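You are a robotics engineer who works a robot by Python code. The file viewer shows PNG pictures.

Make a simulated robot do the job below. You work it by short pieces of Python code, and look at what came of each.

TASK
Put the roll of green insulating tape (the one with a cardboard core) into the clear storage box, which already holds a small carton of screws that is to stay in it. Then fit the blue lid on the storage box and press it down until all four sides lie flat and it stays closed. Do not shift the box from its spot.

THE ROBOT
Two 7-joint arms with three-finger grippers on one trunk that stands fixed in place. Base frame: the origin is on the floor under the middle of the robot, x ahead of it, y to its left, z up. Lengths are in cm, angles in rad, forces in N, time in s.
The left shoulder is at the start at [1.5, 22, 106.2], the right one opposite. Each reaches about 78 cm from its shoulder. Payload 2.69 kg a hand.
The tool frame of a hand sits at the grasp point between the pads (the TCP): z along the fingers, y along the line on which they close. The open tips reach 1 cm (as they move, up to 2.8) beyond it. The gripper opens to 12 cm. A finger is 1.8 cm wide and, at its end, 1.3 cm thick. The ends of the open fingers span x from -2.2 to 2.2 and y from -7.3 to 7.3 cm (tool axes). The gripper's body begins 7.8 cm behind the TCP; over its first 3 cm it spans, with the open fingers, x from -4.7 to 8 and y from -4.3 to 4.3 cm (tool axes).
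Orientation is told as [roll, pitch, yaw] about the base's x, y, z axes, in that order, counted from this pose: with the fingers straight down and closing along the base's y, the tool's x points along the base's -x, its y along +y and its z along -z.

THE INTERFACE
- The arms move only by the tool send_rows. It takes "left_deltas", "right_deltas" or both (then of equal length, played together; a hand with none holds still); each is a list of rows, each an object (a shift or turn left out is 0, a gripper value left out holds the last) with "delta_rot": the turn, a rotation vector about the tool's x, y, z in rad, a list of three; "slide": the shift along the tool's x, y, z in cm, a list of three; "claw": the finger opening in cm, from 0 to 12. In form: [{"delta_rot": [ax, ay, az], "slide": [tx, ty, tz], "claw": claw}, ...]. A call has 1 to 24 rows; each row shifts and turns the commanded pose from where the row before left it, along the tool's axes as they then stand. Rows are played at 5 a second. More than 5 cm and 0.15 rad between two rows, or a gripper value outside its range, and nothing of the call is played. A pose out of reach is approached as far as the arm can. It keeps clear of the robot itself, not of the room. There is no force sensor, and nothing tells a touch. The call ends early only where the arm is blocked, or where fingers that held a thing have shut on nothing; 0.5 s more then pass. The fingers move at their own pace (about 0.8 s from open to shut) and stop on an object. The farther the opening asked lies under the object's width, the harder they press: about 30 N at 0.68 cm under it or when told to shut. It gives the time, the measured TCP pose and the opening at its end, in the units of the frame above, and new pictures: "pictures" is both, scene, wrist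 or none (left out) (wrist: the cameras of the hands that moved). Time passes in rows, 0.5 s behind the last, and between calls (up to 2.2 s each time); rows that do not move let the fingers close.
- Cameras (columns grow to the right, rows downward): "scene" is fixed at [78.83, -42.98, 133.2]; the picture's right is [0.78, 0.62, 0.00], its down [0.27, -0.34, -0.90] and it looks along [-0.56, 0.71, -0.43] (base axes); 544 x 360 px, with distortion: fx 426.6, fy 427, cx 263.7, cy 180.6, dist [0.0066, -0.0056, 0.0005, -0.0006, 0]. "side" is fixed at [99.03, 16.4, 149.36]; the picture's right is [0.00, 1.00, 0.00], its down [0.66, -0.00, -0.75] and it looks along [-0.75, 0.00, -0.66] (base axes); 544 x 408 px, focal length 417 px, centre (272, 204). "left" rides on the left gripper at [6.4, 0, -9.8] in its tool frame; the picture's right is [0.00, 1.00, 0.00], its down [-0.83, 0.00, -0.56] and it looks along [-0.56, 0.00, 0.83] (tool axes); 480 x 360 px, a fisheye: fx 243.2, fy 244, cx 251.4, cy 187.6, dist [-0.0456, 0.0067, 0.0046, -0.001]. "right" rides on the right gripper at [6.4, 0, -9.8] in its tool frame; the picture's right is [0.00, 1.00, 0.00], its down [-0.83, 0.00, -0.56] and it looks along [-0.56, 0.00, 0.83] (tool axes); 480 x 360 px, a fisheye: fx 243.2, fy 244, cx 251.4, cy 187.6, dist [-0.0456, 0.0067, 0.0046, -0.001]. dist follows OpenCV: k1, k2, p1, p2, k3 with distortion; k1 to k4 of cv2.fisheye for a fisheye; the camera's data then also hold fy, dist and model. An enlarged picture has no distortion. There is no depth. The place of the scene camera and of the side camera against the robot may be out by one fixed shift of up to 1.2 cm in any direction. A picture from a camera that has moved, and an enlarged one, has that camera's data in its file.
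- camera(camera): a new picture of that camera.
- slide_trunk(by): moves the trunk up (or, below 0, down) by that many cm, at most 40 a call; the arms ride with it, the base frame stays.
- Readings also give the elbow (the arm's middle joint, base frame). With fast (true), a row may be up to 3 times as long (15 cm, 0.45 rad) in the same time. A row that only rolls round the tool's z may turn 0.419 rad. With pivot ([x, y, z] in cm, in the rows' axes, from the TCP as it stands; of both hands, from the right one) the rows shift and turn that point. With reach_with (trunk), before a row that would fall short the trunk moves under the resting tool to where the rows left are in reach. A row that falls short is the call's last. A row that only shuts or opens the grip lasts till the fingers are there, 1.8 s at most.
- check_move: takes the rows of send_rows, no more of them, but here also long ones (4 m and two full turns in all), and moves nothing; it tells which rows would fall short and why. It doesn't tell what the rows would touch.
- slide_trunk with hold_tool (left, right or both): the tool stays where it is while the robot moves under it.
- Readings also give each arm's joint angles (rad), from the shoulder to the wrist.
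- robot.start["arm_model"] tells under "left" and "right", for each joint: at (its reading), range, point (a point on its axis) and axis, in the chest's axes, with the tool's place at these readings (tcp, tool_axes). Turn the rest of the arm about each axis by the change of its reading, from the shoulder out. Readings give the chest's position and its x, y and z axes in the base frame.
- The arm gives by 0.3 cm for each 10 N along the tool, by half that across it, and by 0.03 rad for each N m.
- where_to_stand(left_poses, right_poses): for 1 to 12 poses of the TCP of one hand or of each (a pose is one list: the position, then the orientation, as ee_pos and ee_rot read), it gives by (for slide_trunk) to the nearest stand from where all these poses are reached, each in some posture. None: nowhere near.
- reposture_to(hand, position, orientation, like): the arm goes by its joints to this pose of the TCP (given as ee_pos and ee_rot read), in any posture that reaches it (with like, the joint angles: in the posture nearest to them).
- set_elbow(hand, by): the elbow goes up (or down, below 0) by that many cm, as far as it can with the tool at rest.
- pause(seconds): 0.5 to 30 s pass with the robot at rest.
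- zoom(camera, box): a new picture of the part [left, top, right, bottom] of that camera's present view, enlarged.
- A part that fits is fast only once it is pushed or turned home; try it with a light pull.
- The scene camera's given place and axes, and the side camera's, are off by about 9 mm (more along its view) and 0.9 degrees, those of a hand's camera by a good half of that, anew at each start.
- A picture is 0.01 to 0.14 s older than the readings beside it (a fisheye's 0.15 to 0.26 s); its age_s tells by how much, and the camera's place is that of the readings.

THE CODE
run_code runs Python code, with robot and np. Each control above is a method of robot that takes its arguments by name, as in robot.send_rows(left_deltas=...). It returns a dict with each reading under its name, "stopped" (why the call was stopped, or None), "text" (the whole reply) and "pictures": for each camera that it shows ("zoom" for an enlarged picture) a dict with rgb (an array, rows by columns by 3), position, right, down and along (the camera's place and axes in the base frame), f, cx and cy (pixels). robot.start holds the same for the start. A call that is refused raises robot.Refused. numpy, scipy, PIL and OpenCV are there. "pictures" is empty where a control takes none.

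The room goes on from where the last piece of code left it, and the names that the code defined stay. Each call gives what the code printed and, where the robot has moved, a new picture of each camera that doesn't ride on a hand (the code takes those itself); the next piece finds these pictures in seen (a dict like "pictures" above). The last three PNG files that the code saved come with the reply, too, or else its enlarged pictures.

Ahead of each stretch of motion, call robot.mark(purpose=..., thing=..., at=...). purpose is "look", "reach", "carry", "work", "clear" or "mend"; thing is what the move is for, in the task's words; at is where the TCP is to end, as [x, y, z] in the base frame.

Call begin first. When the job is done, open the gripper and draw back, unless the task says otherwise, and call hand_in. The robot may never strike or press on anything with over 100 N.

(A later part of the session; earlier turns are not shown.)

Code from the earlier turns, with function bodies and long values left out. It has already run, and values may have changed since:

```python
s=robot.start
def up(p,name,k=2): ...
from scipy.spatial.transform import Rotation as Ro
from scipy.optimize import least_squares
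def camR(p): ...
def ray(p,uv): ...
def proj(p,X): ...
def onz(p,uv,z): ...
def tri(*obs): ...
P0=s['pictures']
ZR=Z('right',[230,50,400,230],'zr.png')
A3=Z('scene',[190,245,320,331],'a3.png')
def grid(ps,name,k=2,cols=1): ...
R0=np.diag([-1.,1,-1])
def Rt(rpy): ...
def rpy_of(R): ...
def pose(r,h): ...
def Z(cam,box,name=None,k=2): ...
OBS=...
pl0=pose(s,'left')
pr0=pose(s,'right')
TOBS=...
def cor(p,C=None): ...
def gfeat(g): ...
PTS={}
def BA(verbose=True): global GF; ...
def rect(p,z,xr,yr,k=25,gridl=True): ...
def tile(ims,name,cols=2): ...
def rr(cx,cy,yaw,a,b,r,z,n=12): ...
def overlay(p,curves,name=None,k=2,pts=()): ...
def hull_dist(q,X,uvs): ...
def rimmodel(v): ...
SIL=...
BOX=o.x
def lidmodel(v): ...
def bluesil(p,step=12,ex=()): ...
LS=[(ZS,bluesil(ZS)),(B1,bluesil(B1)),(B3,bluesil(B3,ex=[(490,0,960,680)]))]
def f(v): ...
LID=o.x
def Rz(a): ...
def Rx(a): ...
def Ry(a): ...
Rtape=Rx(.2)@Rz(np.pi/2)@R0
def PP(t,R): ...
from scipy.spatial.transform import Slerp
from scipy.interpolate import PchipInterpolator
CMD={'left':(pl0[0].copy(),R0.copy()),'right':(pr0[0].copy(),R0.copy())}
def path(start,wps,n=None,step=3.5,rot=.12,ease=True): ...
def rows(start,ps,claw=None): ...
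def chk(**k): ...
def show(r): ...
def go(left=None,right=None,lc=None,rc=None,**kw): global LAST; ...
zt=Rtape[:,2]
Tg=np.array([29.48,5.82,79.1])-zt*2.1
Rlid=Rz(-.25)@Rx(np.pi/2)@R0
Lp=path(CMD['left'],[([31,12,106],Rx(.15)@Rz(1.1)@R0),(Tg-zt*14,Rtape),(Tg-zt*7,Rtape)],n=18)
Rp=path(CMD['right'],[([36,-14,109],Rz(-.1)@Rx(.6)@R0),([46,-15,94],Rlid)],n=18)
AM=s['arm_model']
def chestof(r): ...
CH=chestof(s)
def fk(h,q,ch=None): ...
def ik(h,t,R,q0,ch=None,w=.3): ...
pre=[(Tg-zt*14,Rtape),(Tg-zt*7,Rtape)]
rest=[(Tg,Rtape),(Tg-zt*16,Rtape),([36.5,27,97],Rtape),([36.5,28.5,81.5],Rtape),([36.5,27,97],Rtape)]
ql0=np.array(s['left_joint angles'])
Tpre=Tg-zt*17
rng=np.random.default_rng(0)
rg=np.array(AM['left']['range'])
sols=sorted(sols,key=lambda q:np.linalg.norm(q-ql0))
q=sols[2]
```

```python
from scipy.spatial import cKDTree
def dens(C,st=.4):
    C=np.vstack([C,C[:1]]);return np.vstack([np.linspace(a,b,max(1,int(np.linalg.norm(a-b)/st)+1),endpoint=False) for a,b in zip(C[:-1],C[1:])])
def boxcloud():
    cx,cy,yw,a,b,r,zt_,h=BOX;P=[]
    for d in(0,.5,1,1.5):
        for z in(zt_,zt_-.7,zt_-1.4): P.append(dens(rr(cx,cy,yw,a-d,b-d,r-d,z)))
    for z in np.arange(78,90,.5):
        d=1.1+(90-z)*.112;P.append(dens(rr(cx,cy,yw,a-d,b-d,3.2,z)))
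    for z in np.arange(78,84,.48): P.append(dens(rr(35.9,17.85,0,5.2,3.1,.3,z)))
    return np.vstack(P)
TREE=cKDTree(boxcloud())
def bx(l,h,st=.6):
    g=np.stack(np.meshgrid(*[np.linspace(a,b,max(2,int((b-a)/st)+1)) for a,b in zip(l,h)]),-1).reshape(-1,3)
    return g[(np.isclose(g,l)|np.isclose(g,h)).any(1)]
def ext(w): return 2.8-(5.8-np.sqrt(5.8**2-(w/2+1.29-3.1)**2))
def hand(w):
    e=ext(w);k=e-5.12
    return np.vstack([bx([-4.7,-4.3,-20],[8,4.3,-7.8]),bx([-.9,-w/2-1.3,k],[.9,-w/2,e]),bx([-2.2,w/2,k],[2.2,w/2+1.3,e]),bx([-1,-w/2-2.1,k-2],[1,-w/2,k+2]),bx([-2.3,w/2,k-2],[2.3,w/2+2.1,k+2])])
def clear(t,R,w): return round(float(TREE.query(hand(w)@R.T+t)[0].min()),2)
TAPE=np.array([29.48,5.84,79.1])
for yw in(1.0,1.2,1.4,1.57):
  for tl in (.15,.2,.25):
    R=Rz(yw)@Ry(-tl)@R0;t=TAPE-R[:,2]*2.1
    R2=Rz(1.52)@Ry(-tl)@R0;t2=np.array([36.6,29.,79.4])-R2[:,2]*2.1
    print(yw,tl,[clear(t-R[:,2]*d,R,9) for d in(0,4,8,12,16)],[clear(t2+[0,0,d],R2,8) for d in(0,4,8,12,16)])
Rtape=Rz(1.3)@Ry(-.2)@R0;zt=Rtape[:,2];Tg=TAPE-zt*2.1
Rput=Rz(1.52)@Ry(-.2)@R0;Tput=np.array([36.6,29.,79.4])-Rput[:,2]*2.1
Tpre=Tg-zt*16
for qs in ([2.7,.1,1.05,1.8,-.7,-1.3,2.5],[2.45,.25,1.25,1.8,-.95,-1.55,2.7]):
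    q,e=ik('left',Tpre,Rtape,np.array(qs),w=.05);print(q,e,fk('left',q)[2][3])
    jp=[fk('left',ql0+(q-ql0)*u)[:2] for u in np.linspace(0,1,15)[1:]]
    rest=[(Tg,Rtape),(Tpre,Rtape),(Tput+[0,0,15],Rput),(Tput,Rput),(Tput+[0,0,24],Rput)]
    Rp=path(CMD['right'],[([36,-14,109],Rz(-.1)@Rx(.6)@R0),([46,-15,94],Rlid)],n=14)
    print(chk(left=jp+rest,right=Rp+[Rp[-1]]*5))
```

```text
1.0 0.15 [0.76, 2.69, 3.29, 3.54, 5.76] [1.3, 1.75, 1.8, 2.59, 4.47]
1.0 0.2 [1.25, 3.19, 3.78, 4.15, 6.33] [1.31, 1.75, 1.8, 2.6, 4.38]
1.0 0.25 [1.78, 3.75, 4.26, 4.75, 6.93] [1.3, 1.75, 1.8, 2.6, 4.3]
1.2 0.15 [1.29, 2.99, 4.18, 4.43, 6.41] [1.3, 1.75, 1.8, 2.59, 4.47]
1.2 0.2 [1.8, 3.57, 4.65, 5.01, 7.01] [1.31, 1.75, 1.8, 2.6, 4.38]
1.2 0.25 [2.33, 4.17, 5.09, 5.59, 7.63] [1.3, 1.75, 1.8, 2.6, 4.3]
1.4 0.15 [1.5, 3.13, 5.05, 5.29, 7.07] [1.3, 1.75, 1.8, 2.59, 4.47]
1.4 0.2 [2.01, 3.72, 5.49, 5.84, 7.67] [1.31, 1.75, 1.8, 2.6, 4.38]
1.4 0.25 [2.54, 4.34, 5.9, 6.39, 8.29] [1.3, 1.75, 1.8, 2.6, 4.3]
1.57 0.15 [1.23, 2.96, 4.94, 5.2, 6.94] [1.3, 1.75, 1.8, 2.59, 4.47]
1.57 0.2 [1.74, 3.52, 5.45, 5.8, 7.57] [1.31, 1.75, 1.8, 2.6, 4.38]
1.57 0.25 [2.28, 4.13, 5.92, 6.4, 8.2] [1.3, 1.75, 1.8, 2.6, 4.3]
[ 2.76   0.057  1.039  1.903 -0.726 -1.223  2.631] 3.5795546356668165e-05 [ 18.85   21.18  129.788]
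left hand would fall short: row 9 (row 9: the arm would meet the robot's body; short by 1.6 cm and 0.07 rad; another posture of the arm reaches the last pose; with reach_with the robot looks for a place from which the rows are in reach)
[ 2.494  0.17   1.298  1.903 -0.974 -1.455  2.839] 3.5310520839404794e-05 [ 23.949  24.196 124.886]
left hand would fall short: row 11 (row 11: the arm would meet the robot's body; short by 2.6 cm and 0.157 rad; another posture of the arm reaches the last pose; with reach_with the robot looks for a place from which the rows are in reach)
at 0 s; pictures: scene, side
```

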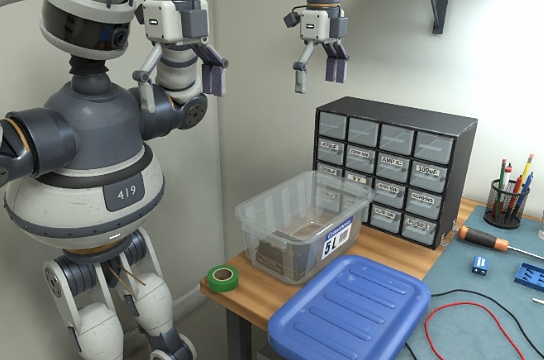

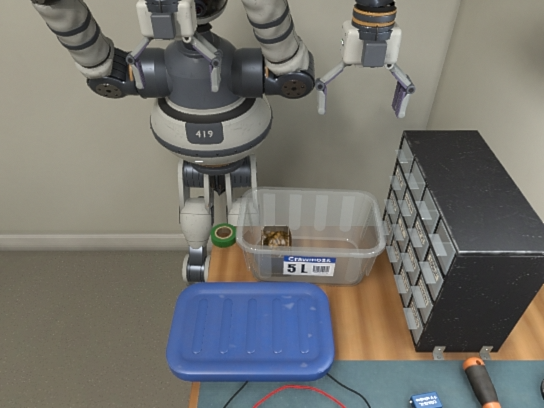

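```python
cands={}
for qi,qs in enumerate(([2.45,.25,1.25,1.8,-.95,-1.55,2.7],[2.25,.25,1.5,1.9,-1.15,-1.65,2.9])):
  q,e=ik('left',Tpre,Rtape,np.array(qs),w=.05);print(q,e)
  for bul in (0,3):
    us=np.linspace(0,1,15)[1:]
    jp=[fk('left',ql0+(q-ql0)*u)[:2] for u in us]
    jp=[(t+[bul*np.sin(np.pi*u),0,0],R) for (t,R),u in zip(jp,us)]
    cands[qi,bul]=jp
    print(qi,bul,chk(left=jp+rest,right=Rp+[Rp[-1]]*5),min(clear(t,R,9) for t,R in jp))
for t,R in cands[0,3]: print(t,rpy_of(R))
```

```text
[ 2.494  0.17   1.298  1.903 -0.974 -1.455  2.839] 3.5310520839404794e-05
0 0 left hand would fall short: row 11 (row 11: the arm would meet the robot's body; short by 2.6 cm and 0.157 rad; another posture of the arm reaches the last pose; with reach_with the robot looks for a place from which the rows are in reach) 0.03
0 3 left hand would fall short: row 4 (row 4: the arm would meet the robot's body; short by 2.9 cm and 0.175 rad; another posture of the arm reaches the last pose; with reach_with the robot looks for a place from which the rows are in reach) 0.06
[ 2.276  0.206  1.512  1.903 -1.126 -1.658  2.955] 9.784045577117636e-06
1 0 left hand would fall short: row 4 (row 4: the arm would meet the robot's body; short by 1.6 cm and 0.087 rad; another posture of the arm reaches the last pose; with reach_with the robot looks for a place from which the rows are in reach) 0.03
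1 3 left hand would fall short: row 5 (row 5: the arm would meet the robot's body; short by 2.0 cm and 0.122 rad; another posture of the arm reaches the last pose; with reach_with the robot looks for a place from which the rows are in reach) 0.07
[ 33.126  30.594 109.601] [0.012 0.173 0.153]
[ 33.021  29.069 106.055] [0.094 0.318 0.302]
[ 32.657  27.513 103.064] [0.23  0.415 0.452]
[ 32.154  25.958 100.578] [0.392 0.452 0.591]
[31.611 24.4   98.528] [0.547 0.43  0.701]
[31.098 22.799 96.843] [0.667 0.361 0.769]
[30.653 21.093 95.467] [0.741 0.261 0.799]
[30.289 19.207 94.377] [0.766 0.144 0.806]
[29.994 17.073 93.585] [0.743 0.019 0.81 ]
[29.74 14.64 93.14] [ 0.671 -0.101  0.831]
[29.497 11.896 93.131] [ 0.55  -0.203  0.889]
[29.229  8.871 93.667] [ 0.386 -0.266  0.992]
[28.909  5.651 94.867] [ 0.192 -0.27   1.136]
[28.518  2.375 96.839] [ 0.  -0.2  1.3]
at 0 s; pictures: scene, side
```

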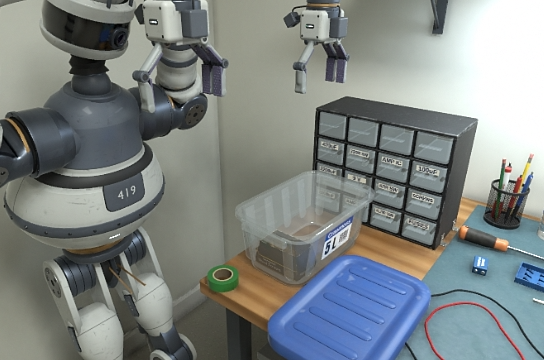

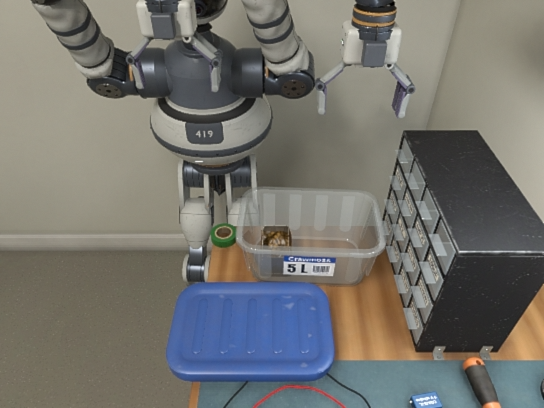

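```python
def bez(P,u):
    P=[np.array(p,float) for p in P]
    while len(P)>1: P=[a*(1-u)+b*u for a,b in zip(P[:-1],P[1:])]
    return P[0]
import itertools,time
N=18
Rp=path(CMD['right'],[([36,-14,109],Rz(-.1)@Rx(.6)@R0),([46,-15,94],Rlid)],n=15);Rp+=[Rp[-1]]*(N-15)
good={}
t0=time.time()
for c1,c2,pit,rol in itertools.product(([40,32,102],[46,31,104],[35,31,100]),([38,10,100],[44,12,100]),(0,.25),(0,.2)):
    us=np.linspace(0,1,N+1)[1:]
    sl=Slerp([0,1],Ro.from_matrix([R0,Rtape]))
    jp=[(bez([CMD['left'][0],c1,c2,Tpre],u),Ry(pit*np.sin(np.pi*u))@Rx(-rol*np.sin(np.pi*u))@sl(u).as_matrix()) for u in us]
    tx=chk(left=jp+rest,right=Rp+[Rp[-1]]*5)
    print(c1,c2,pit,rol,min(clear(t,R,10) for t,R in jp),tx[:150])
    if 'every' in tx: good[(tuple(c1),tuple(c2),pit,rol)]=jp
print(time.time()-t0)
```

```text
[40, 32, 102] [38, 10, 100] 0 0 5.52 left hand would fall short: row 5, 6, 7, 8, 9, 10, 11, 12, 13, 14, 15, 16, 17, 18, 19, 20, 21, 22, 23 (row 5: joint 1, 2 at its end (1 is at the shoul
[40, 32, 102] [38, 10, 100] 0 0.2 5.25 left hand would fall short: row 8, 9, 10, 11, 12, 13, 14, 15, 16, 17, 18, 19, 20, 21, 22, 23 (row 8: the arm would meet the robot's body; short by 1.6
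[40, 32, 102] [38, 10, 100] 0.25 0 5.5 left hand would fall short: row 10 (row 10: the arm would meet the robot's body; short by 1.5 cm and 0.052 rad; another posture of the arm reaches the
[40, 32, 102] [38, 10, 100] 0.25 0.2 5.58 left hand would fall short: row 11, 12, 13, 14, 15, 16, 17, 18, 19, 20, 21, 22, 23 (row 11: the arm would meet the robot's body; short by 1.2 cm and 0
[40, 32, 102] [44, 12, 100] 0 0 5.28 left hand would fall short: row 7, 8, 9, 10, 11, 12, 13, 14, 15, 16, 17, 18, 19, 20, 21, 22, 23 (row 7: the arm would meet the robot's body; short by 
[40, 32, 102] [44, 12, 100] 0 0.2 5.02 left hand would fall short: row 10, 11, 12, 13, 14, 15, 16, 17, 18, 19, 20, 21, 22, 23 (row 10: the arm would meet the robot's body; short by 2.5 cm a
[40, 32, 102] [44, 12, 100] 0.25 0 5.36 left hand would fall short: row 12 (row 12: the arm would meet the robot's body; short by 1.1 cm and 0.035 rad; another posture of the arm reaches the
[40, 32, 102] [44, 12, 100] 0.25 0.2 5.35 left hand would fall short: row 13 (row 13: the arm would meet the robot's body; short by 2.1 cm and 0.07 rad; another posture of the arm reaches the 
[46, 31, 104] [38, 10, 100] 0 0 5.56 left hand would fall short: row 7, 8, 9, 10, 11, 12, 13, 14, 15, 16, 17, 18, 19, 20, 21, 22, 23 (row 7: the arm would meet the robot's body; short by 
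[46, 31, 104] [38, 10, 100] 0 0.2 5.31 left hand would fall short: row 9, 10, 11, 12, 13, 14, 15, 16, 17, 18, 19, 20, 21, 22, 23 (row 9: the arm would meet the robot's body; short by 1.3 cm
[46, 31, 104] [38, 10, 100] 0.25 0 5.85 left hand would fall short: row 11 (row 11: the arm would meet the robot's body; short by 0.9 cm and 0.035 rad; another posture of the arm reaches the
[46, 31, 104] [38, 10, 100] 0.25 0.2 5.63 left hand would fall short: row 12 (row 12: the arm would meet the robot's body; short by 1.8 cm and 0.052 rad; another posture of the arm reaches the
[46, 31, 104] [44, 12, 100] 0 0 5.35 left hand would fall short: row 9, 10, 11, 12, 13, 14, 15, 16, 17, 18, 19, 20, 21, 22, 23 (row 9: the arm would meet the robot's body; short by 1.1 cm
[46, 31, 104] [44, 12, 100] 0 0.2 5.08 left hand would fall short: row 11, 12, 13, 14, 15, 16, 17, 18, 19, 20, 21, 22, 23 (row 11: the arm would meet the robot's body; short by 2.4 cm and 0
[46, 31, 104] [44, 12, 100] 0.25 0 5.62 left hand would fall short: row 9 (row 9: the arm would meet the robot's body; short by 1.9 cm and 0.07 rad; another posture of the arm reaches the la
[46, 31, 104] [44, 12, 100] 0.25 0.2 5.41 left hand would fall short: row 13 (row 13: the arm would meet the robot's body; short by 1.1 cm and 0.035 rad; another posture of the arm reaches the
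[35, 31, 100] [38, 10, 100] 0 0 5.46 left hand would fall short: row 3, 4, 5, 6, 7, 8, 9, 10, 11, 12, 13, 14, 15, 16, 17, 18, 19, 20, 21, 23 (row 3: joint 1, 2 at its end (1 is at the sho
[35, 31, 100] [38, 10, 100] 0 0.2 5.14 left hand would fall short: row 6, 7, 8, 9, 10, 11, 12, 13, 14, 15, 16, 17, 18, 19, 20, 21, 22 (row 6: joint 1, 2 at its end (1 is at the shoulder); s
[35, 31, 100] [38, 10, 100] 0.25 0 5.23 left hand would fall short: row 8, 9, 10, 11, 12, 13, 14, 15, 16, 17, 18, 19, 20, 21, 23 (row 8: the arm would meet the robot's body; short by 1.8 cm 
[35, 31, 100] [38, 10, 100] 0.25 0.2 5.56 left hand would fall short: row 10, 11, 12, 13, 14, 15, 16, 17, 18, 19, 20, 21, 22, 23 (row 10: the arm would meet the robot's body; short by 1.1 cm a
[35, 31, 100] [44, 12, 100] 0 0 5.21 left hand would fall short: row 4, 5, 6, 7, 8, 9, 10, 11, 12, 13, 14, 15, 16, 17, 18, 19, 20, 21, 22, 23 (row 4: joint 1, 2 at its end (1 is at the sh
[35, 31, 100] [44, 12, 100] 0 0.2 4.97 left hand would fall short: row 8, 9, 10, 11, 12, 13, 14, 15, 16, 17, 18, 19, 20, 21, 22 (row 8: the arm would meet the robot's body; short by 1.6 cm 
[35, 31, 100] [44, 12, 100] 0.25 0 5.03 left hand would fall short: row 11 (row 11: the arm would meet the robot's body; short by 1.5 cm and 0.052 rad; another posture of the arm reaches the
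[35, 31, 100] [44, 12, 100] 0.25 0.2 5.29 left hand would fall short: row 12 (row 12: the arm would meet the robot's body; short by 1.2 cm and 0.052 rad; another posture of the arm reaches the
22.353413581848145
at 0 s; pictures: scene, side
```

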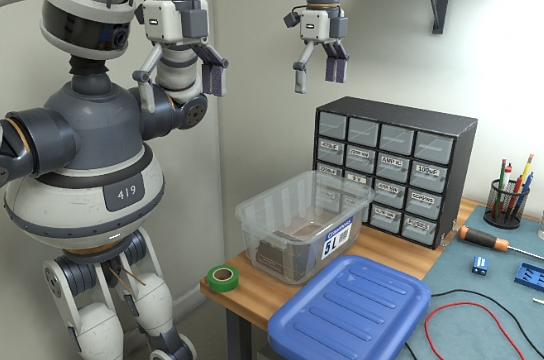

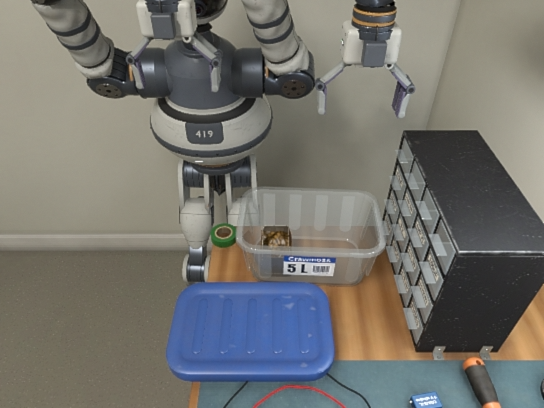

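```python
for T in ([30,4,101],[30,4,103],[31,6,103]):
  for qs in ([2.7,.1,1.05,1.8,-.7,-1.3,2.5],[2.55,.2,1.2,1.8,-.85,-1.5,2.6]):
    q,e=ik('left',np.array(T,float),Rtape,np.array(qs),w=.05)
    jp=[fk('left',ql0+(q-ql0)*u) for u in np.linspace(0,1,25)]
    print(T,q,jp[-1][2][3],'minz',round(min(j[0][2] for j in jp),1),'clear',min(clear(j[0],j[1],12) for j in jp),'max y',round(max((hand(12)@j[1].T+j[0])[:,1].max() for j in jp),1))
for yw in (-.15,-.25,-.35):
    Rl=Rz(yw)@Rx(np.pi/2)@R0;Tl=np.array([54.1,-1,79.3])
    Rp=path(CMD['right'],[([38,-10,106],Rz(-.1)@Rx(.7)@R0),(Tl-Rl[:,2]*11+[0,0,3],Rl)],n=16)
    print(yw,chk(right=Rp+[(Tl-Rl[:,2]*6,Rl),(Tl,Rl),(Tl+[2.5,-3,6],Rl),(Tl+[2.5,-3,16],Rl),([35.6,10.3,96],Rz(-.05)@Rl),([35.6,10.3,93.8],Rz(-.05)@Rx(-.1)@Rl),([34,4,93.8],Rz(-.05)@Rx(-.1)@Rl)]))
    print(np.linalg.norm(Tl-Rl[:,2]*22-[1.5,-22.1,106.2]),ik('right',Tl,Rl,np.array([1.3,.2,1.3,.5,0,-1,1.]),w=.02))
```

```text
[30, 4, 101] [ 2.795  0.131  1.05   1.825 -0.702 -1.353  2.535] [ 17.989  23.303 130.37 ] minz 97.7 clear 2.09 max y 40.1
[30, 4, 101] [ 2.631  0.205  1.229  1.825 -0.857 -1.487  2.672] [ 21.266  25.264 127.562] minz 96.4 clear 0.15 max y 40.1
[30, 4, 103] [ 2.815  0.139  1.069  1.781 -0.679 -1.412  2.509] [ 17.439  23.529 130.722] minz 99.0 clear 3.35 max y 40.1
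[30, 4, 103] [ 2.655  0.208  1.25   1.781 -0.829 -1.539  2.645] [ 20.693  25.335 128.066] minz 97.7 clear 1.41 max y 40.1
[31, 6, 103] [ 2.813  0.192  1.038  1.799 -0.707 -1.416  2.473] [ 17.498  25.104 130.53 ] minz 99.0 clear 3.42 max y 40.1
[31, 6, 103] [ 2.651  0.266  1.226  1.799 -0.855 -1.548  2.606] [ 20.671  27.028 127.756] minz 97.7 clear 1.52 max y 40.1
-0.15 every row is in reach
56.176020840277396 (array([ 1.267,  0.177,  1.609,  0.344,  0.036, -1.273, -0.51 ]), np.float64(7.649560644061548e-05))
-0.25 every row is in reach
54.29042258433038 (array([ 1.177,  0.352,  1.795,  0.741, -0.1  , -0.975, -0.494]), np.float64(3.639863143501543e-05))
-0.35 every row is in reach
52.47726829606889 (array([ 1.082,  0.421,  1.926,  0.946, -0.187, -0.778, -0.476]), np.float64(4.5864620561618585e-05))
at 0 s; pictures: scene, side
```

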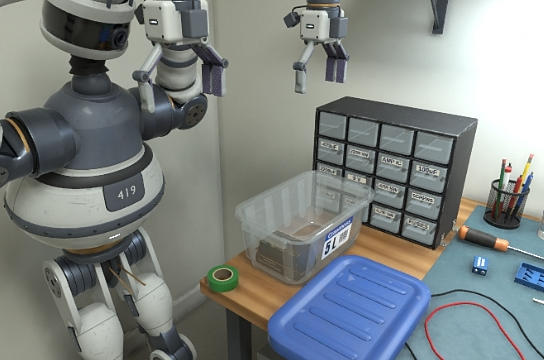

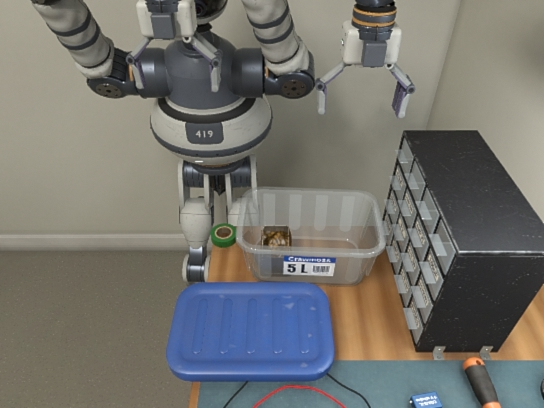

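```python
Rlid=Rz(-.25)@Rx(np.pi/2)@R0;Tl=np.array([54.1,-1,79.3])
Tw=Tl-Rlid[:,2]*10
Rp=path(CMD['right'],[([39,-10,103],Rz(-.1)@Rx(.75)@R0),(Tw,Rlid)],n=17)
print(chk(right=Rp))
robot.mark(purpose='reach',thing='blue lid',at=[float(x) for x in Tw])
r=go(right=Rp,rc=list(np.linspace(12,6,17)))
if not r['stopped']:
    Tup=np.array([29.5,3.5,102.5])
    q,e=ik('left',Tup,Rtape,np.array([2.7,.1,1.05,1.8,-.7,-1.3,2.5]),chestof(r),w=.05);print(q,e)
    robot.mark(purpose='reach',thing='roll of green insulating tape',at=[float(x) for x in Tg])
    r=robot.reposture_to(hand='left',position=[float(x) for x in Tup],orientation=[float(x) for x in rpy_of(Rtape)],like=[float(x) for x in q]);LAST=r
    CMD['left']=(Tup,Rtape);show(r);print(r['text'])
```

```text
every row is in reach
t 4.1 stopped None
left [ 32.83  32.09 113.75] err [0.   0.01 0.  ] rot err [0.003 0.    0.   ] w 12.0 q [2.951, -0.379, -0.939, 1.538, 0.539, -1.646, -0.833] elbow [13.67, 13.34, 131.39]
right [ 51.3  -10.75  79.45] err [-0.326 -0.061  0.15 ] rot err [ 0.005  0.002 -0.004] w 6.01 q [1.15, 0.625, 1.759, 0.915, -0.026, -1.075, -0.52] elbow [22.41, -36.75, 91.8]
chest [-0.38, -0.08, 106.59] [0.9791, 0.0, -0.2035]
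[ 2.818  0.126  1.077  1.796 -0.674 -1.396  2.531] 1.3677568225399155e-05
t 7.6 stopped None
left [ 29.51   3.53 102.63] err [0.01 0.03 0.13] rot err [-0.004 -0.006 -0.002] w 12.0 q [2.815, 0.126, 1.079, 1.791, -0.679, -1.396, 2.531] elbow [17.01, 23.18, 130.78]
right [ 51.31 -10.74  79.49] err [-0.316 -0.051  0.19 ] rot err [ 0.005  0.002 -0.004] w 6.01 q [1.148, 0.623, 1.759, 0.911, -0.026, -1.075, -0.52] elbow [22.41, -36.75, 91.8]
chest [-0.42, -0.08, 106.63] [0.9795, 0.0, -0.2013]
t: 7.6
left_ee_pos: [29.51, 3.53, 102.63]
left_ee_rot: [-0.007, -0.198, 1.299]
left_grip_width: 12.0
left_joint angles: [2.815, 0.126, 1.079, 1.791, -0.679, -1.396, 2.531]
left_elbow: [17.01, 23.18, 130.78]
right_ee_pos: [51.31, -10.74, 79.49]
right_ee_rot: [1.575, 0.003, -0.254]
right_grip_width: 6.01
right_joint angles: [1.148, 0.623, 1.759, 0.911, -0.026, -1.075, -0.52]
right_elbow: [22.41, -36.75, 91.8]
trunk travel left (down, up): [-42.3, 1.5]
chest position: [-0.42, -0.08, 106.63]
chest axes: [[0.9795, 0.0, -0.2013], [0.0, 1.0, 0.0], [0.2013, 0.0, 0.9795]]
at 8 s; pictures: scene, side
```

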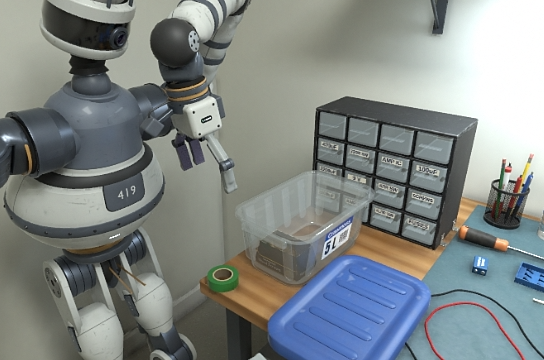

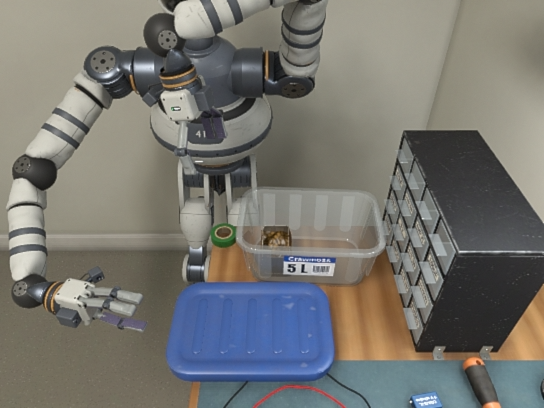

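```python
def C(cam):
    r=robot.camera(camera=cam);p=r['pictures'][cam];p['cam']=cam;return p
def ZA(cam,X,half,name=None,p=None):
    p=p or C(cam);u,v=proj(cor(p),X);H,W=p['rgb'].shape[:2];hv=half*(1 if cam in('left','right') else H/W)
    u=np.clip(u,half,W-half);v=np.clip(v,hv,H-hv)
    return Z(cam,[u-half,v-hv,u+half,v+hv],name)
def circ(c,r,z): return rr(c[0],c[1],0,r,r,r,z)
boxc=[rr(*BOX[:6],BOX[6]-.45),rr(*BOX[:6],BOX[6]-BOX[7])];lidc=[rr(*LID[:6],LID[6]),rr(*LID[:6],LID[6]-LID[7])]
L1=C('left');R1=C('right')
L1z=ZA('left',[36,14,84],130,p=L1);R1z=ZA('right',[52,0,79],140,p=R1)
overlay(L1z,boxc+[circ(TAPE,3.1,79.78)]+lidc,'a.png',pts=[PTS[k] for k in('tape','tcorner','cBL','cBR','cFR','cFL','labTL','labTR','labBR','labBL','sp1')])
overlay(R1z,lidc+boxc,'b.png')
print(chk(left=[(Tg-zt*12,Rtape)]+rest))
```

```text
every row is in reach
at 8 s; pictures: scene, side, a.png, b.png
```

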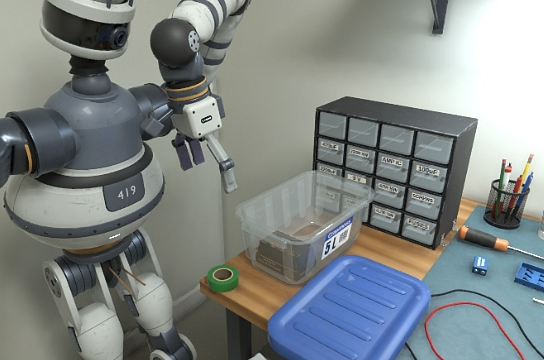

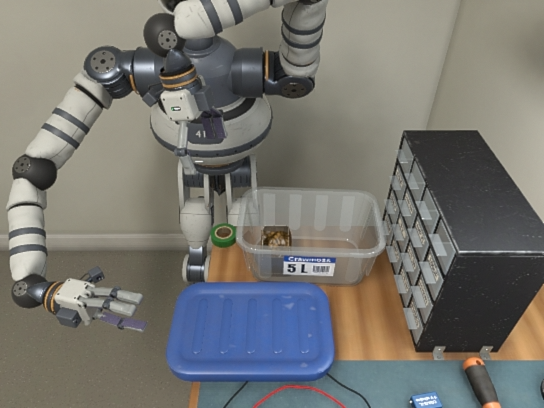

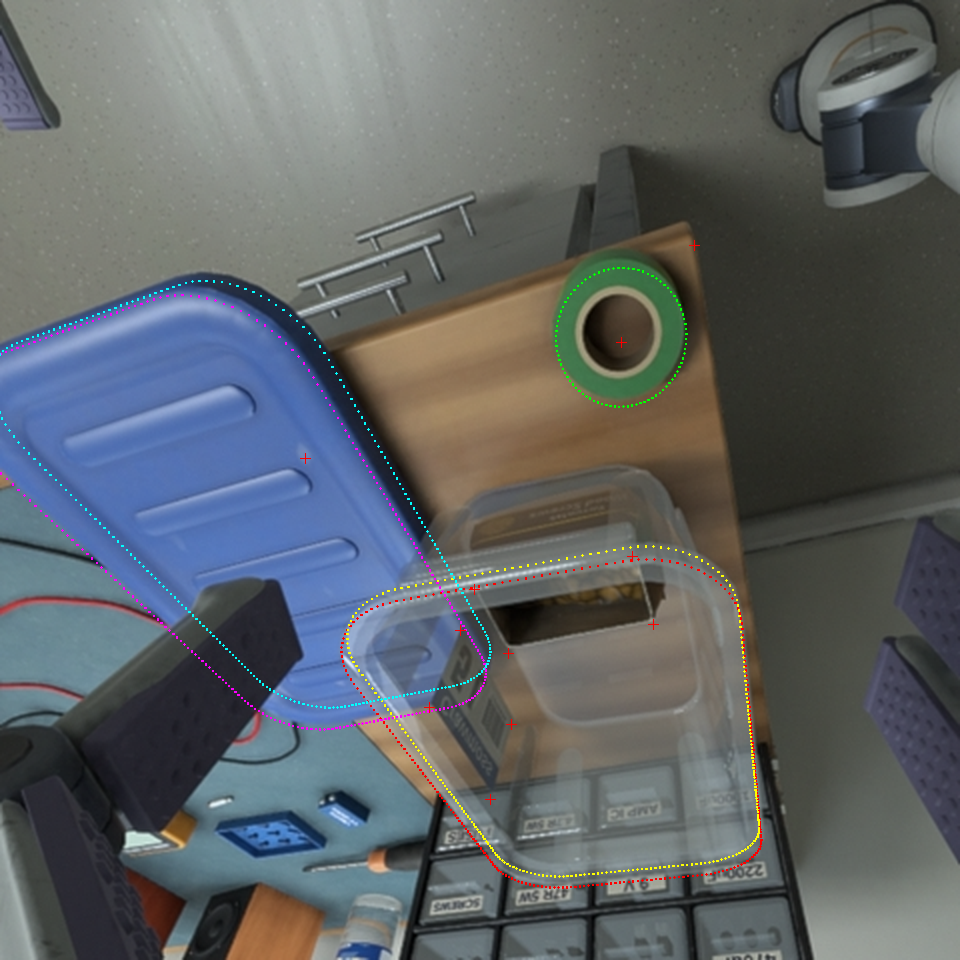

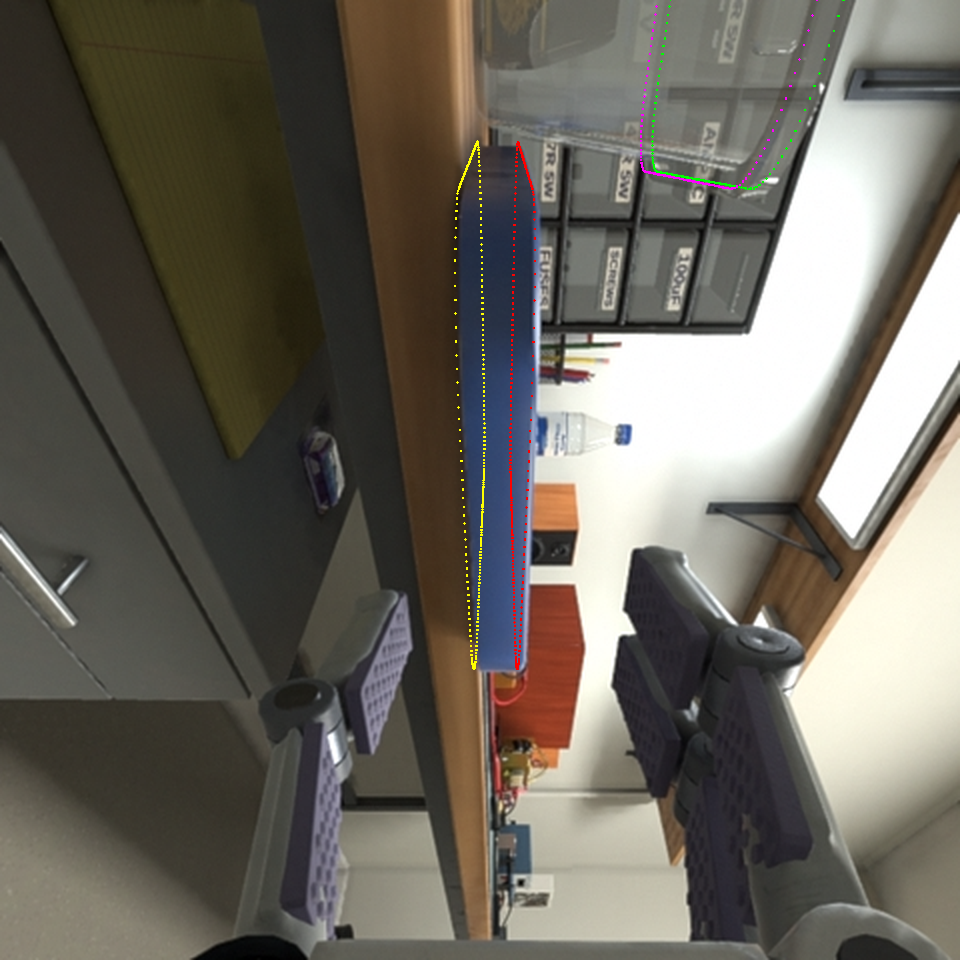

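View /workdir/runs/start0/a.png

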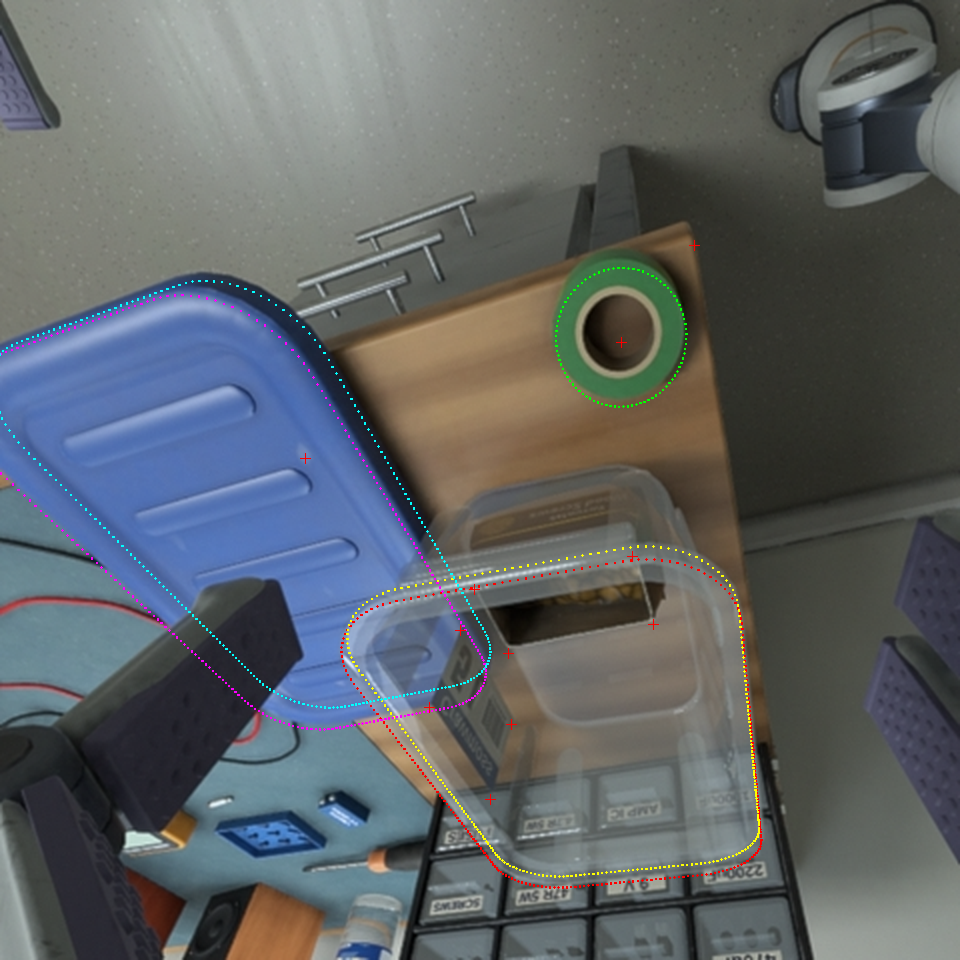

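View /workdir/runs/start0/b.png

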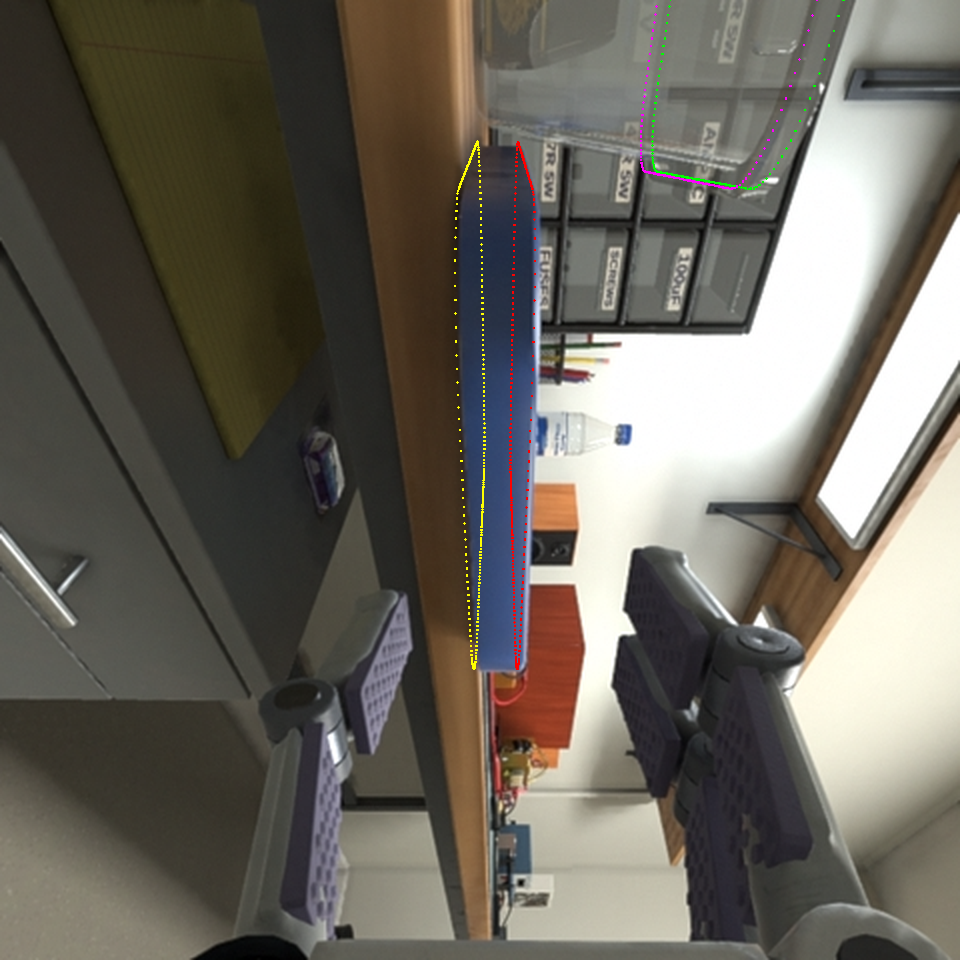

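```python
pl1=pose(LAST,'left');pr1=pose(LAST,'right')
H1=ZA('scene',pl1[0]+[0,0,2],55);H2=ZA('side',pr1[0],45)
def gfw(w):
    F={}
    for k,v in GF.items():
        v=np.array(v,float);v[1]-=np.sign(v[1])*(12-w)/2;v[2]+=ext(w)-ext(12);F[k]=v
    return F
overlay(H1,[],'a.png',pts=[pl1[0]+pl1[1]@v for v in gfw(12).values()])
overlay(H2,[],'b.png',pts=[pr1[0]+pr1[1]@v for v in gfw(6).values()])
print({k:proj(cor(H1),pl1[0]+pl1[1]@v)*2 for k,v in gfw(12).items()})
print({k:proj(cor(H2),pr1[0]+pr1[1]@v)*2 for k,v in gfw(6).items()})
L1y=ZA('left',[36,12,82],85,'c.png',p=L1)
```

```text
{'K1': array([769.553, 370.093]), 'K2': array([415.157,  98.709]), 'T1': array([787.018, 611.719]), 'T2': array([502.181, 354.297]), 'T3': array([301.265, 446.437]), 'T1b': array([701.185, 655.225]), 'K1b': array([666.375, 419.182]), 'K2b': array([196.11, 191.47])}
{'K1': array([435.718, 573.025]), 'K2': array([253.25 , 329.104]), 'T1': array([697.837, 595.124]), 'T2': array([569.778, 438.133]), 'T3': array([706.506, 211.588]), 'T1b': array([747.655, 507.091]), 'K1b': array([495.591, 475.266]), 'K2b': array([410.024,  95.517])}
at 8 s; pictures: a.png, b.png, c.png
```

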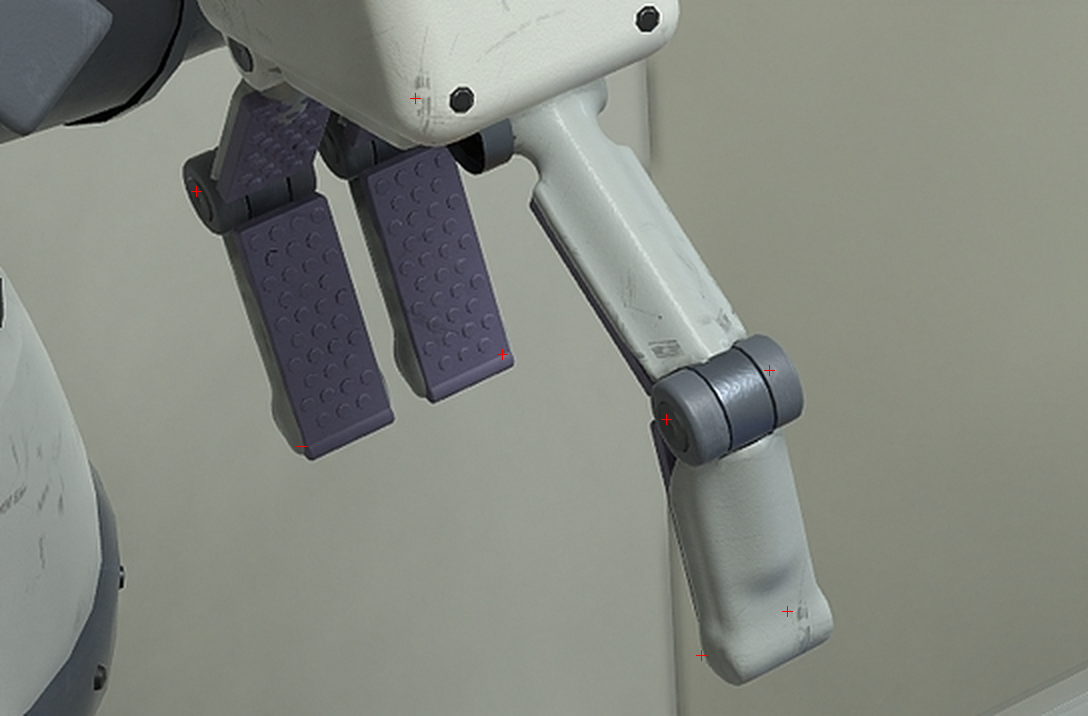

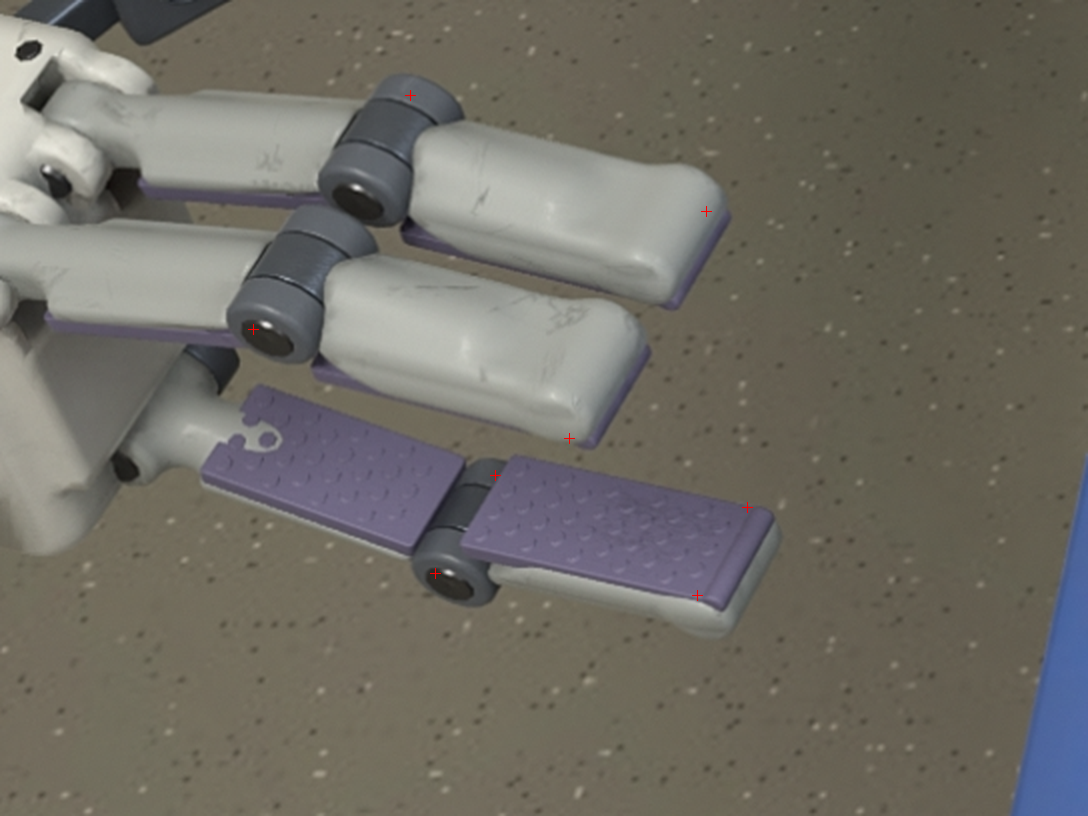

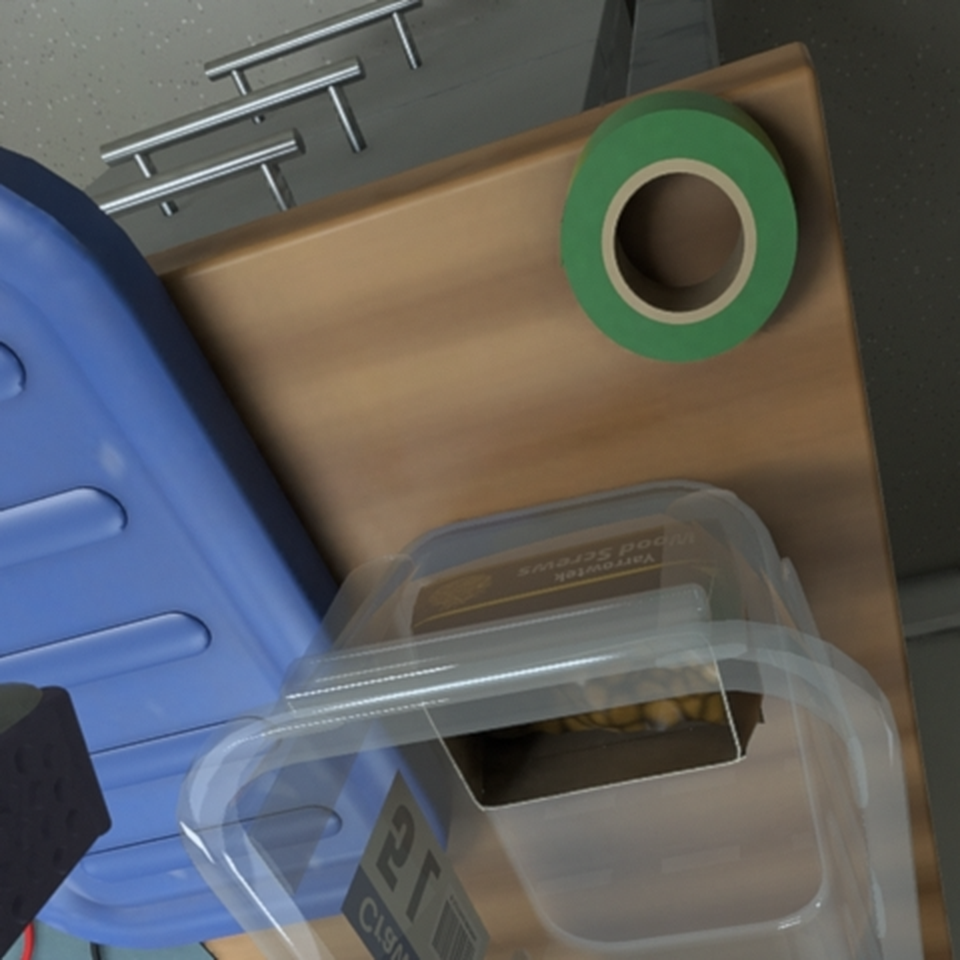

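```python
def shp(ps,n,w):
    sg=np.sign(GF[n][1]);return (ps[0]+ps[1]@[0,-sg*(12-w)/2,ext(w)-ext(12)],ps[1])
TOBS+=[('K2b',pl1,H1,(199,198)),('K1b',pl1,H1,(672,426)),('T3',pl1,H1,(308,454)),('T2',pl1,H1,(510,360))]
TOBS+=[(n,shp(pr1,n,6),H2,uv) for n,uv in (('K1',(450,583)),('K2',(267,339)),('T1',(718,604)),('T1b',(767,514)),('T2',(589,443)))]
for n,uv in (('tape',(679,242.5)),('tcorner',(815,68)),('cBR',(742,759)),('cFR',(483,809)),('labBL',(398,771)),('labTL',(341,909)),('sp1',(112,457))): OBS[n].append((L1y,uv))
OBS['labTR'].append((L1z,(490,786)))
BA()
def fb(v): return np.concatenate([hull_dist(cor(p),rimmodel(v),u) for p,u in SIL])
SIL.append((L1y,[(179,812),(215,895),(898,740),(907,900),(870,672)]))
BOX=least_squares(fb,BOX,loss='soft_l1',f_scale=.08).x;print('box',BOX,np.std(fb(BOX)))
def fl(v): return np.concatenate([hull_dist(cor(p),lidmodel(np.r_[v,0]),u) for p,u in LS])
LID=np.r_[least_squares(fl,LID[:8],loss='soft_l1',f_scale=.05).x,0];print('lid',LID)
boxc=[rr(*BOX[:6],BOX[6]-.45),rr(*BOX[:6],BOX[6]-BOX[7])];lidc=[rr(*LID[:6],LID[6]),rr(*LID[:6],LID[6]-LID[7])]
tp=PTS['tape']
overlay(A3,[circ(tp,3.1,tp[2]),circ(tp,3.1,tp[2]-1.9)],'a.png')
R1y=ZA('right',[51,-1.5,79.3],70,p=R1);overlay(R1y,lidc+boxc,'b.png')
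```

```text
scene [0.011 0.721 0.827] [ 0.357 -0.21  -0.369]
side [0.391 0.245 1.559] [ 0.009 -0.057 -0.057]
left [-0.048  0.357  0.177] [ 0.128  0.479 -0.005]
right [-0.284 -0.061 -0.441] [-0.863  0.068 -0.065]
[ 0.969  7.289 -4.038  0.831  6.118  0.943]
tape [29.593  5.655 79.829]
tcorner [25.419  3.168 77.704]
labTL [44.495 19.093 88.442]
labTR [45.025 28.966 88.398]
labBR [44.314 29.028 82.146]
labBL [43.751 19.121 82.154]
cBL [31.452 15.121 83.783]
cBR [31.468 20.45  83.691]
cFR [40.67  20.206 83.931]
cFL [40.63  14.942 83.882]
sp1 [47.644  6.842 79.998]
sp2 [62.315 22.267 80.636]
sp3 [56.458 23.729 80.255]
sp4 [50.594 24.715 80.106]
sp5 [49.928 20.241 80.094]
sp6 [58.493  9.761 80.18 ]
rms 0.08776428640840635 [('tape', 'left', np.float64(0.1)), ('labTR', 'left', np.float64(0.15)), ('labTR', 'left', np.float64(0.49)), ('labBL', 'left', np.float64(0.17)), ('cBR', 'right', np.float64(0.12)), ('K1', 'side', np.float64(0.12)), ('K2', 'scene', np.float64(0.1)), ('T2', 'side', np.float64(0.12)), ('T2', 'scene', np.float64(0.13)), ('T3', 'scene', np.float64(0.11)), ('T3', 'side', np.float64(0.12)), ('T3', 'scene', np.float64(0.13)), ('T2', 'scene', np.float64(0.14))]
box [36.551 24.458 -0.052  9.452 14.572  4.608 91.231  1.254] 0.10697466718127405
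lid [54.246 13.053 -0.003  9.814 14.846  4.918 80.395  2.24   0.   ]
at 8 s; pictures: a.png, b.png
```

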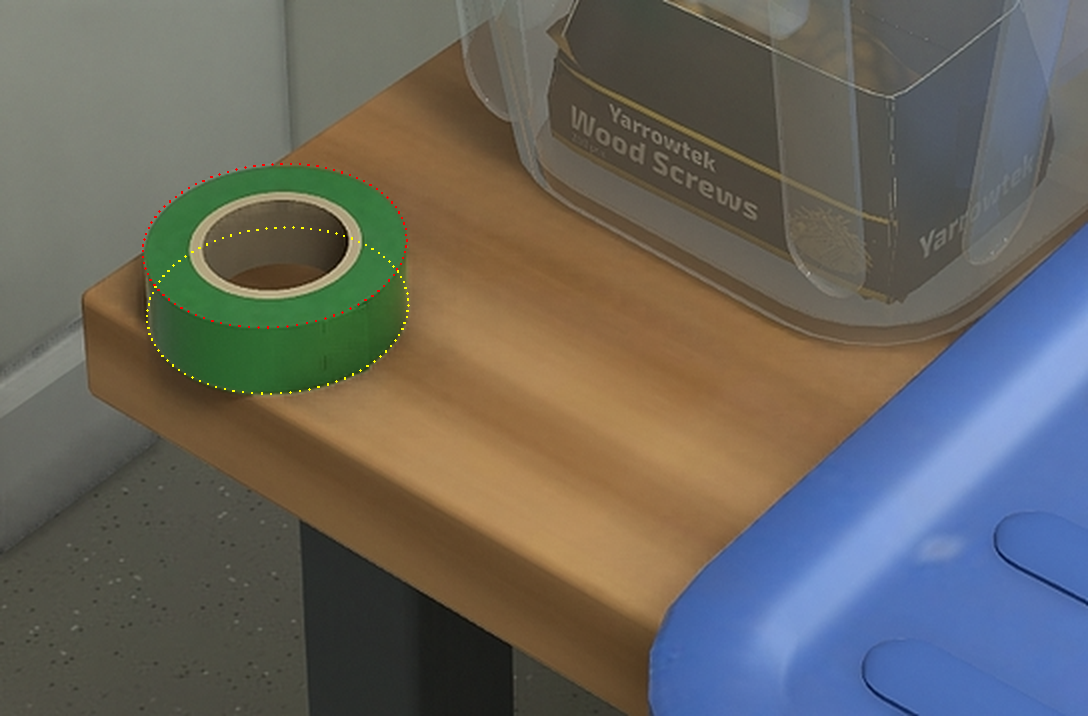

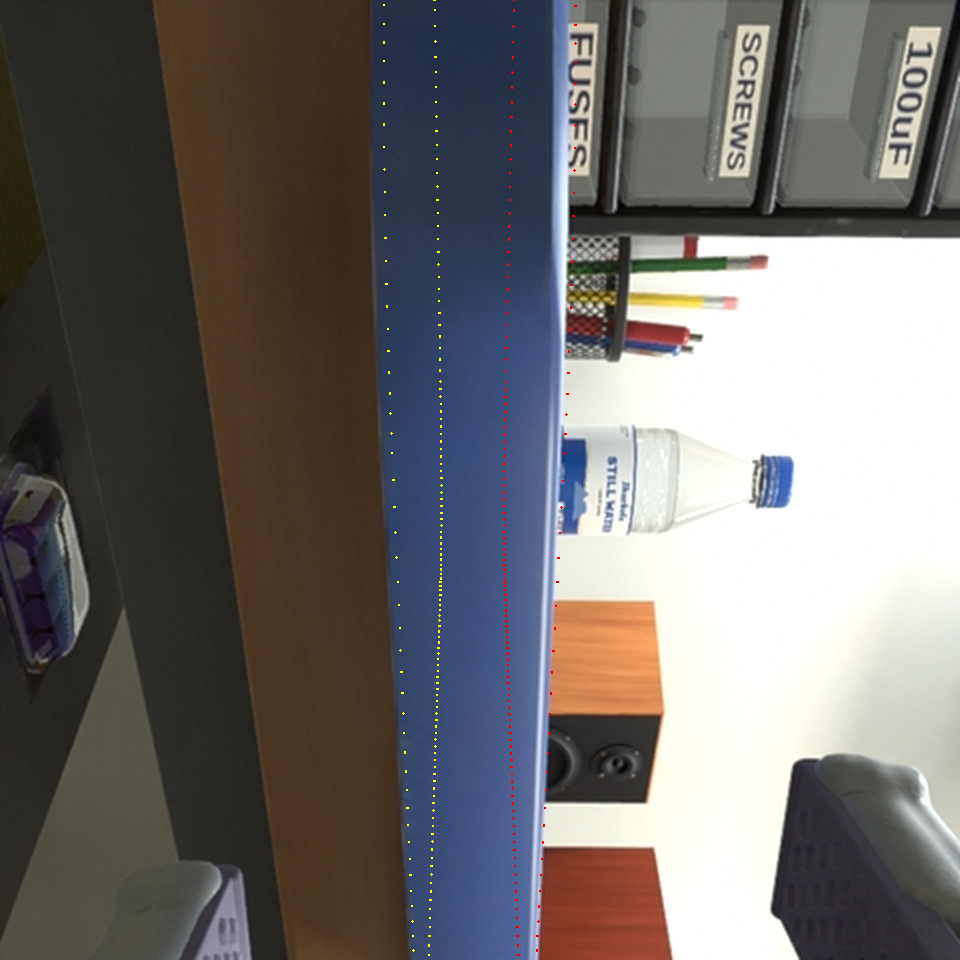

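```python
OBS['labTR'].pop()
TREE=cKDTree(boxcloud())
TAPE=np.array([29.58,5.66,79.28]);Tg=TAPE-zt*2.1
Lp=path(CMD['left'],[(Tg-zt*12,Rtape),(Tg-zt*1.6,Rtape)],n=8)+[(Tg-zt*.5,Rtape),(Tg,Rtape)]
lc=list(np.linspace(11.3,8.8,6))+[8.8]*4
print(Tg,[clear(t,R,w) for (t,R),w in zip(Lp,lc)],chk(left=Lp))
robot.mark(purpose='reach',thing='roll of green insulating tape',at=[float(x) for x in Tg])
r=go(left=Lp,lc=lc)
ZA('scene',TAPE+[0,0,3],60,'a.png');up(C('left'),'b.png')
```

```text
[29.468  5.258 81.338] [10.32, 8.1, 6.39, 5.68, 5.54, 5.36, 3.08, 2.3, 2.07, 1.97] every row is in reach
t 10.1 stopped None
left [29.51  5.28 81.35] err [0.042 0.022 0.012] rot err [0.003 0.001 0.   ] w 8.75 q [2.529, -0.108, 0.744, 2.037, -1.012, -0.78, 2.815] elbow [23.5, 16.88, 124.44]
right [ 51.32 -10.74  79.49] err [-0.306 -0.051  0.19 ] rot err [ 0.005  0.002 -0.004] w 6.01 q [1.15, 0.625, 1.759, 0.913, -0.026, -1.073, -0.518] elbow [22.41, -36.75, 91.8]
chest [-0.4, -0.08, 106.61] [0.9793, 0.0, -0.2022]
at 10 s; pictures: scene, side, a.png, b.png
```

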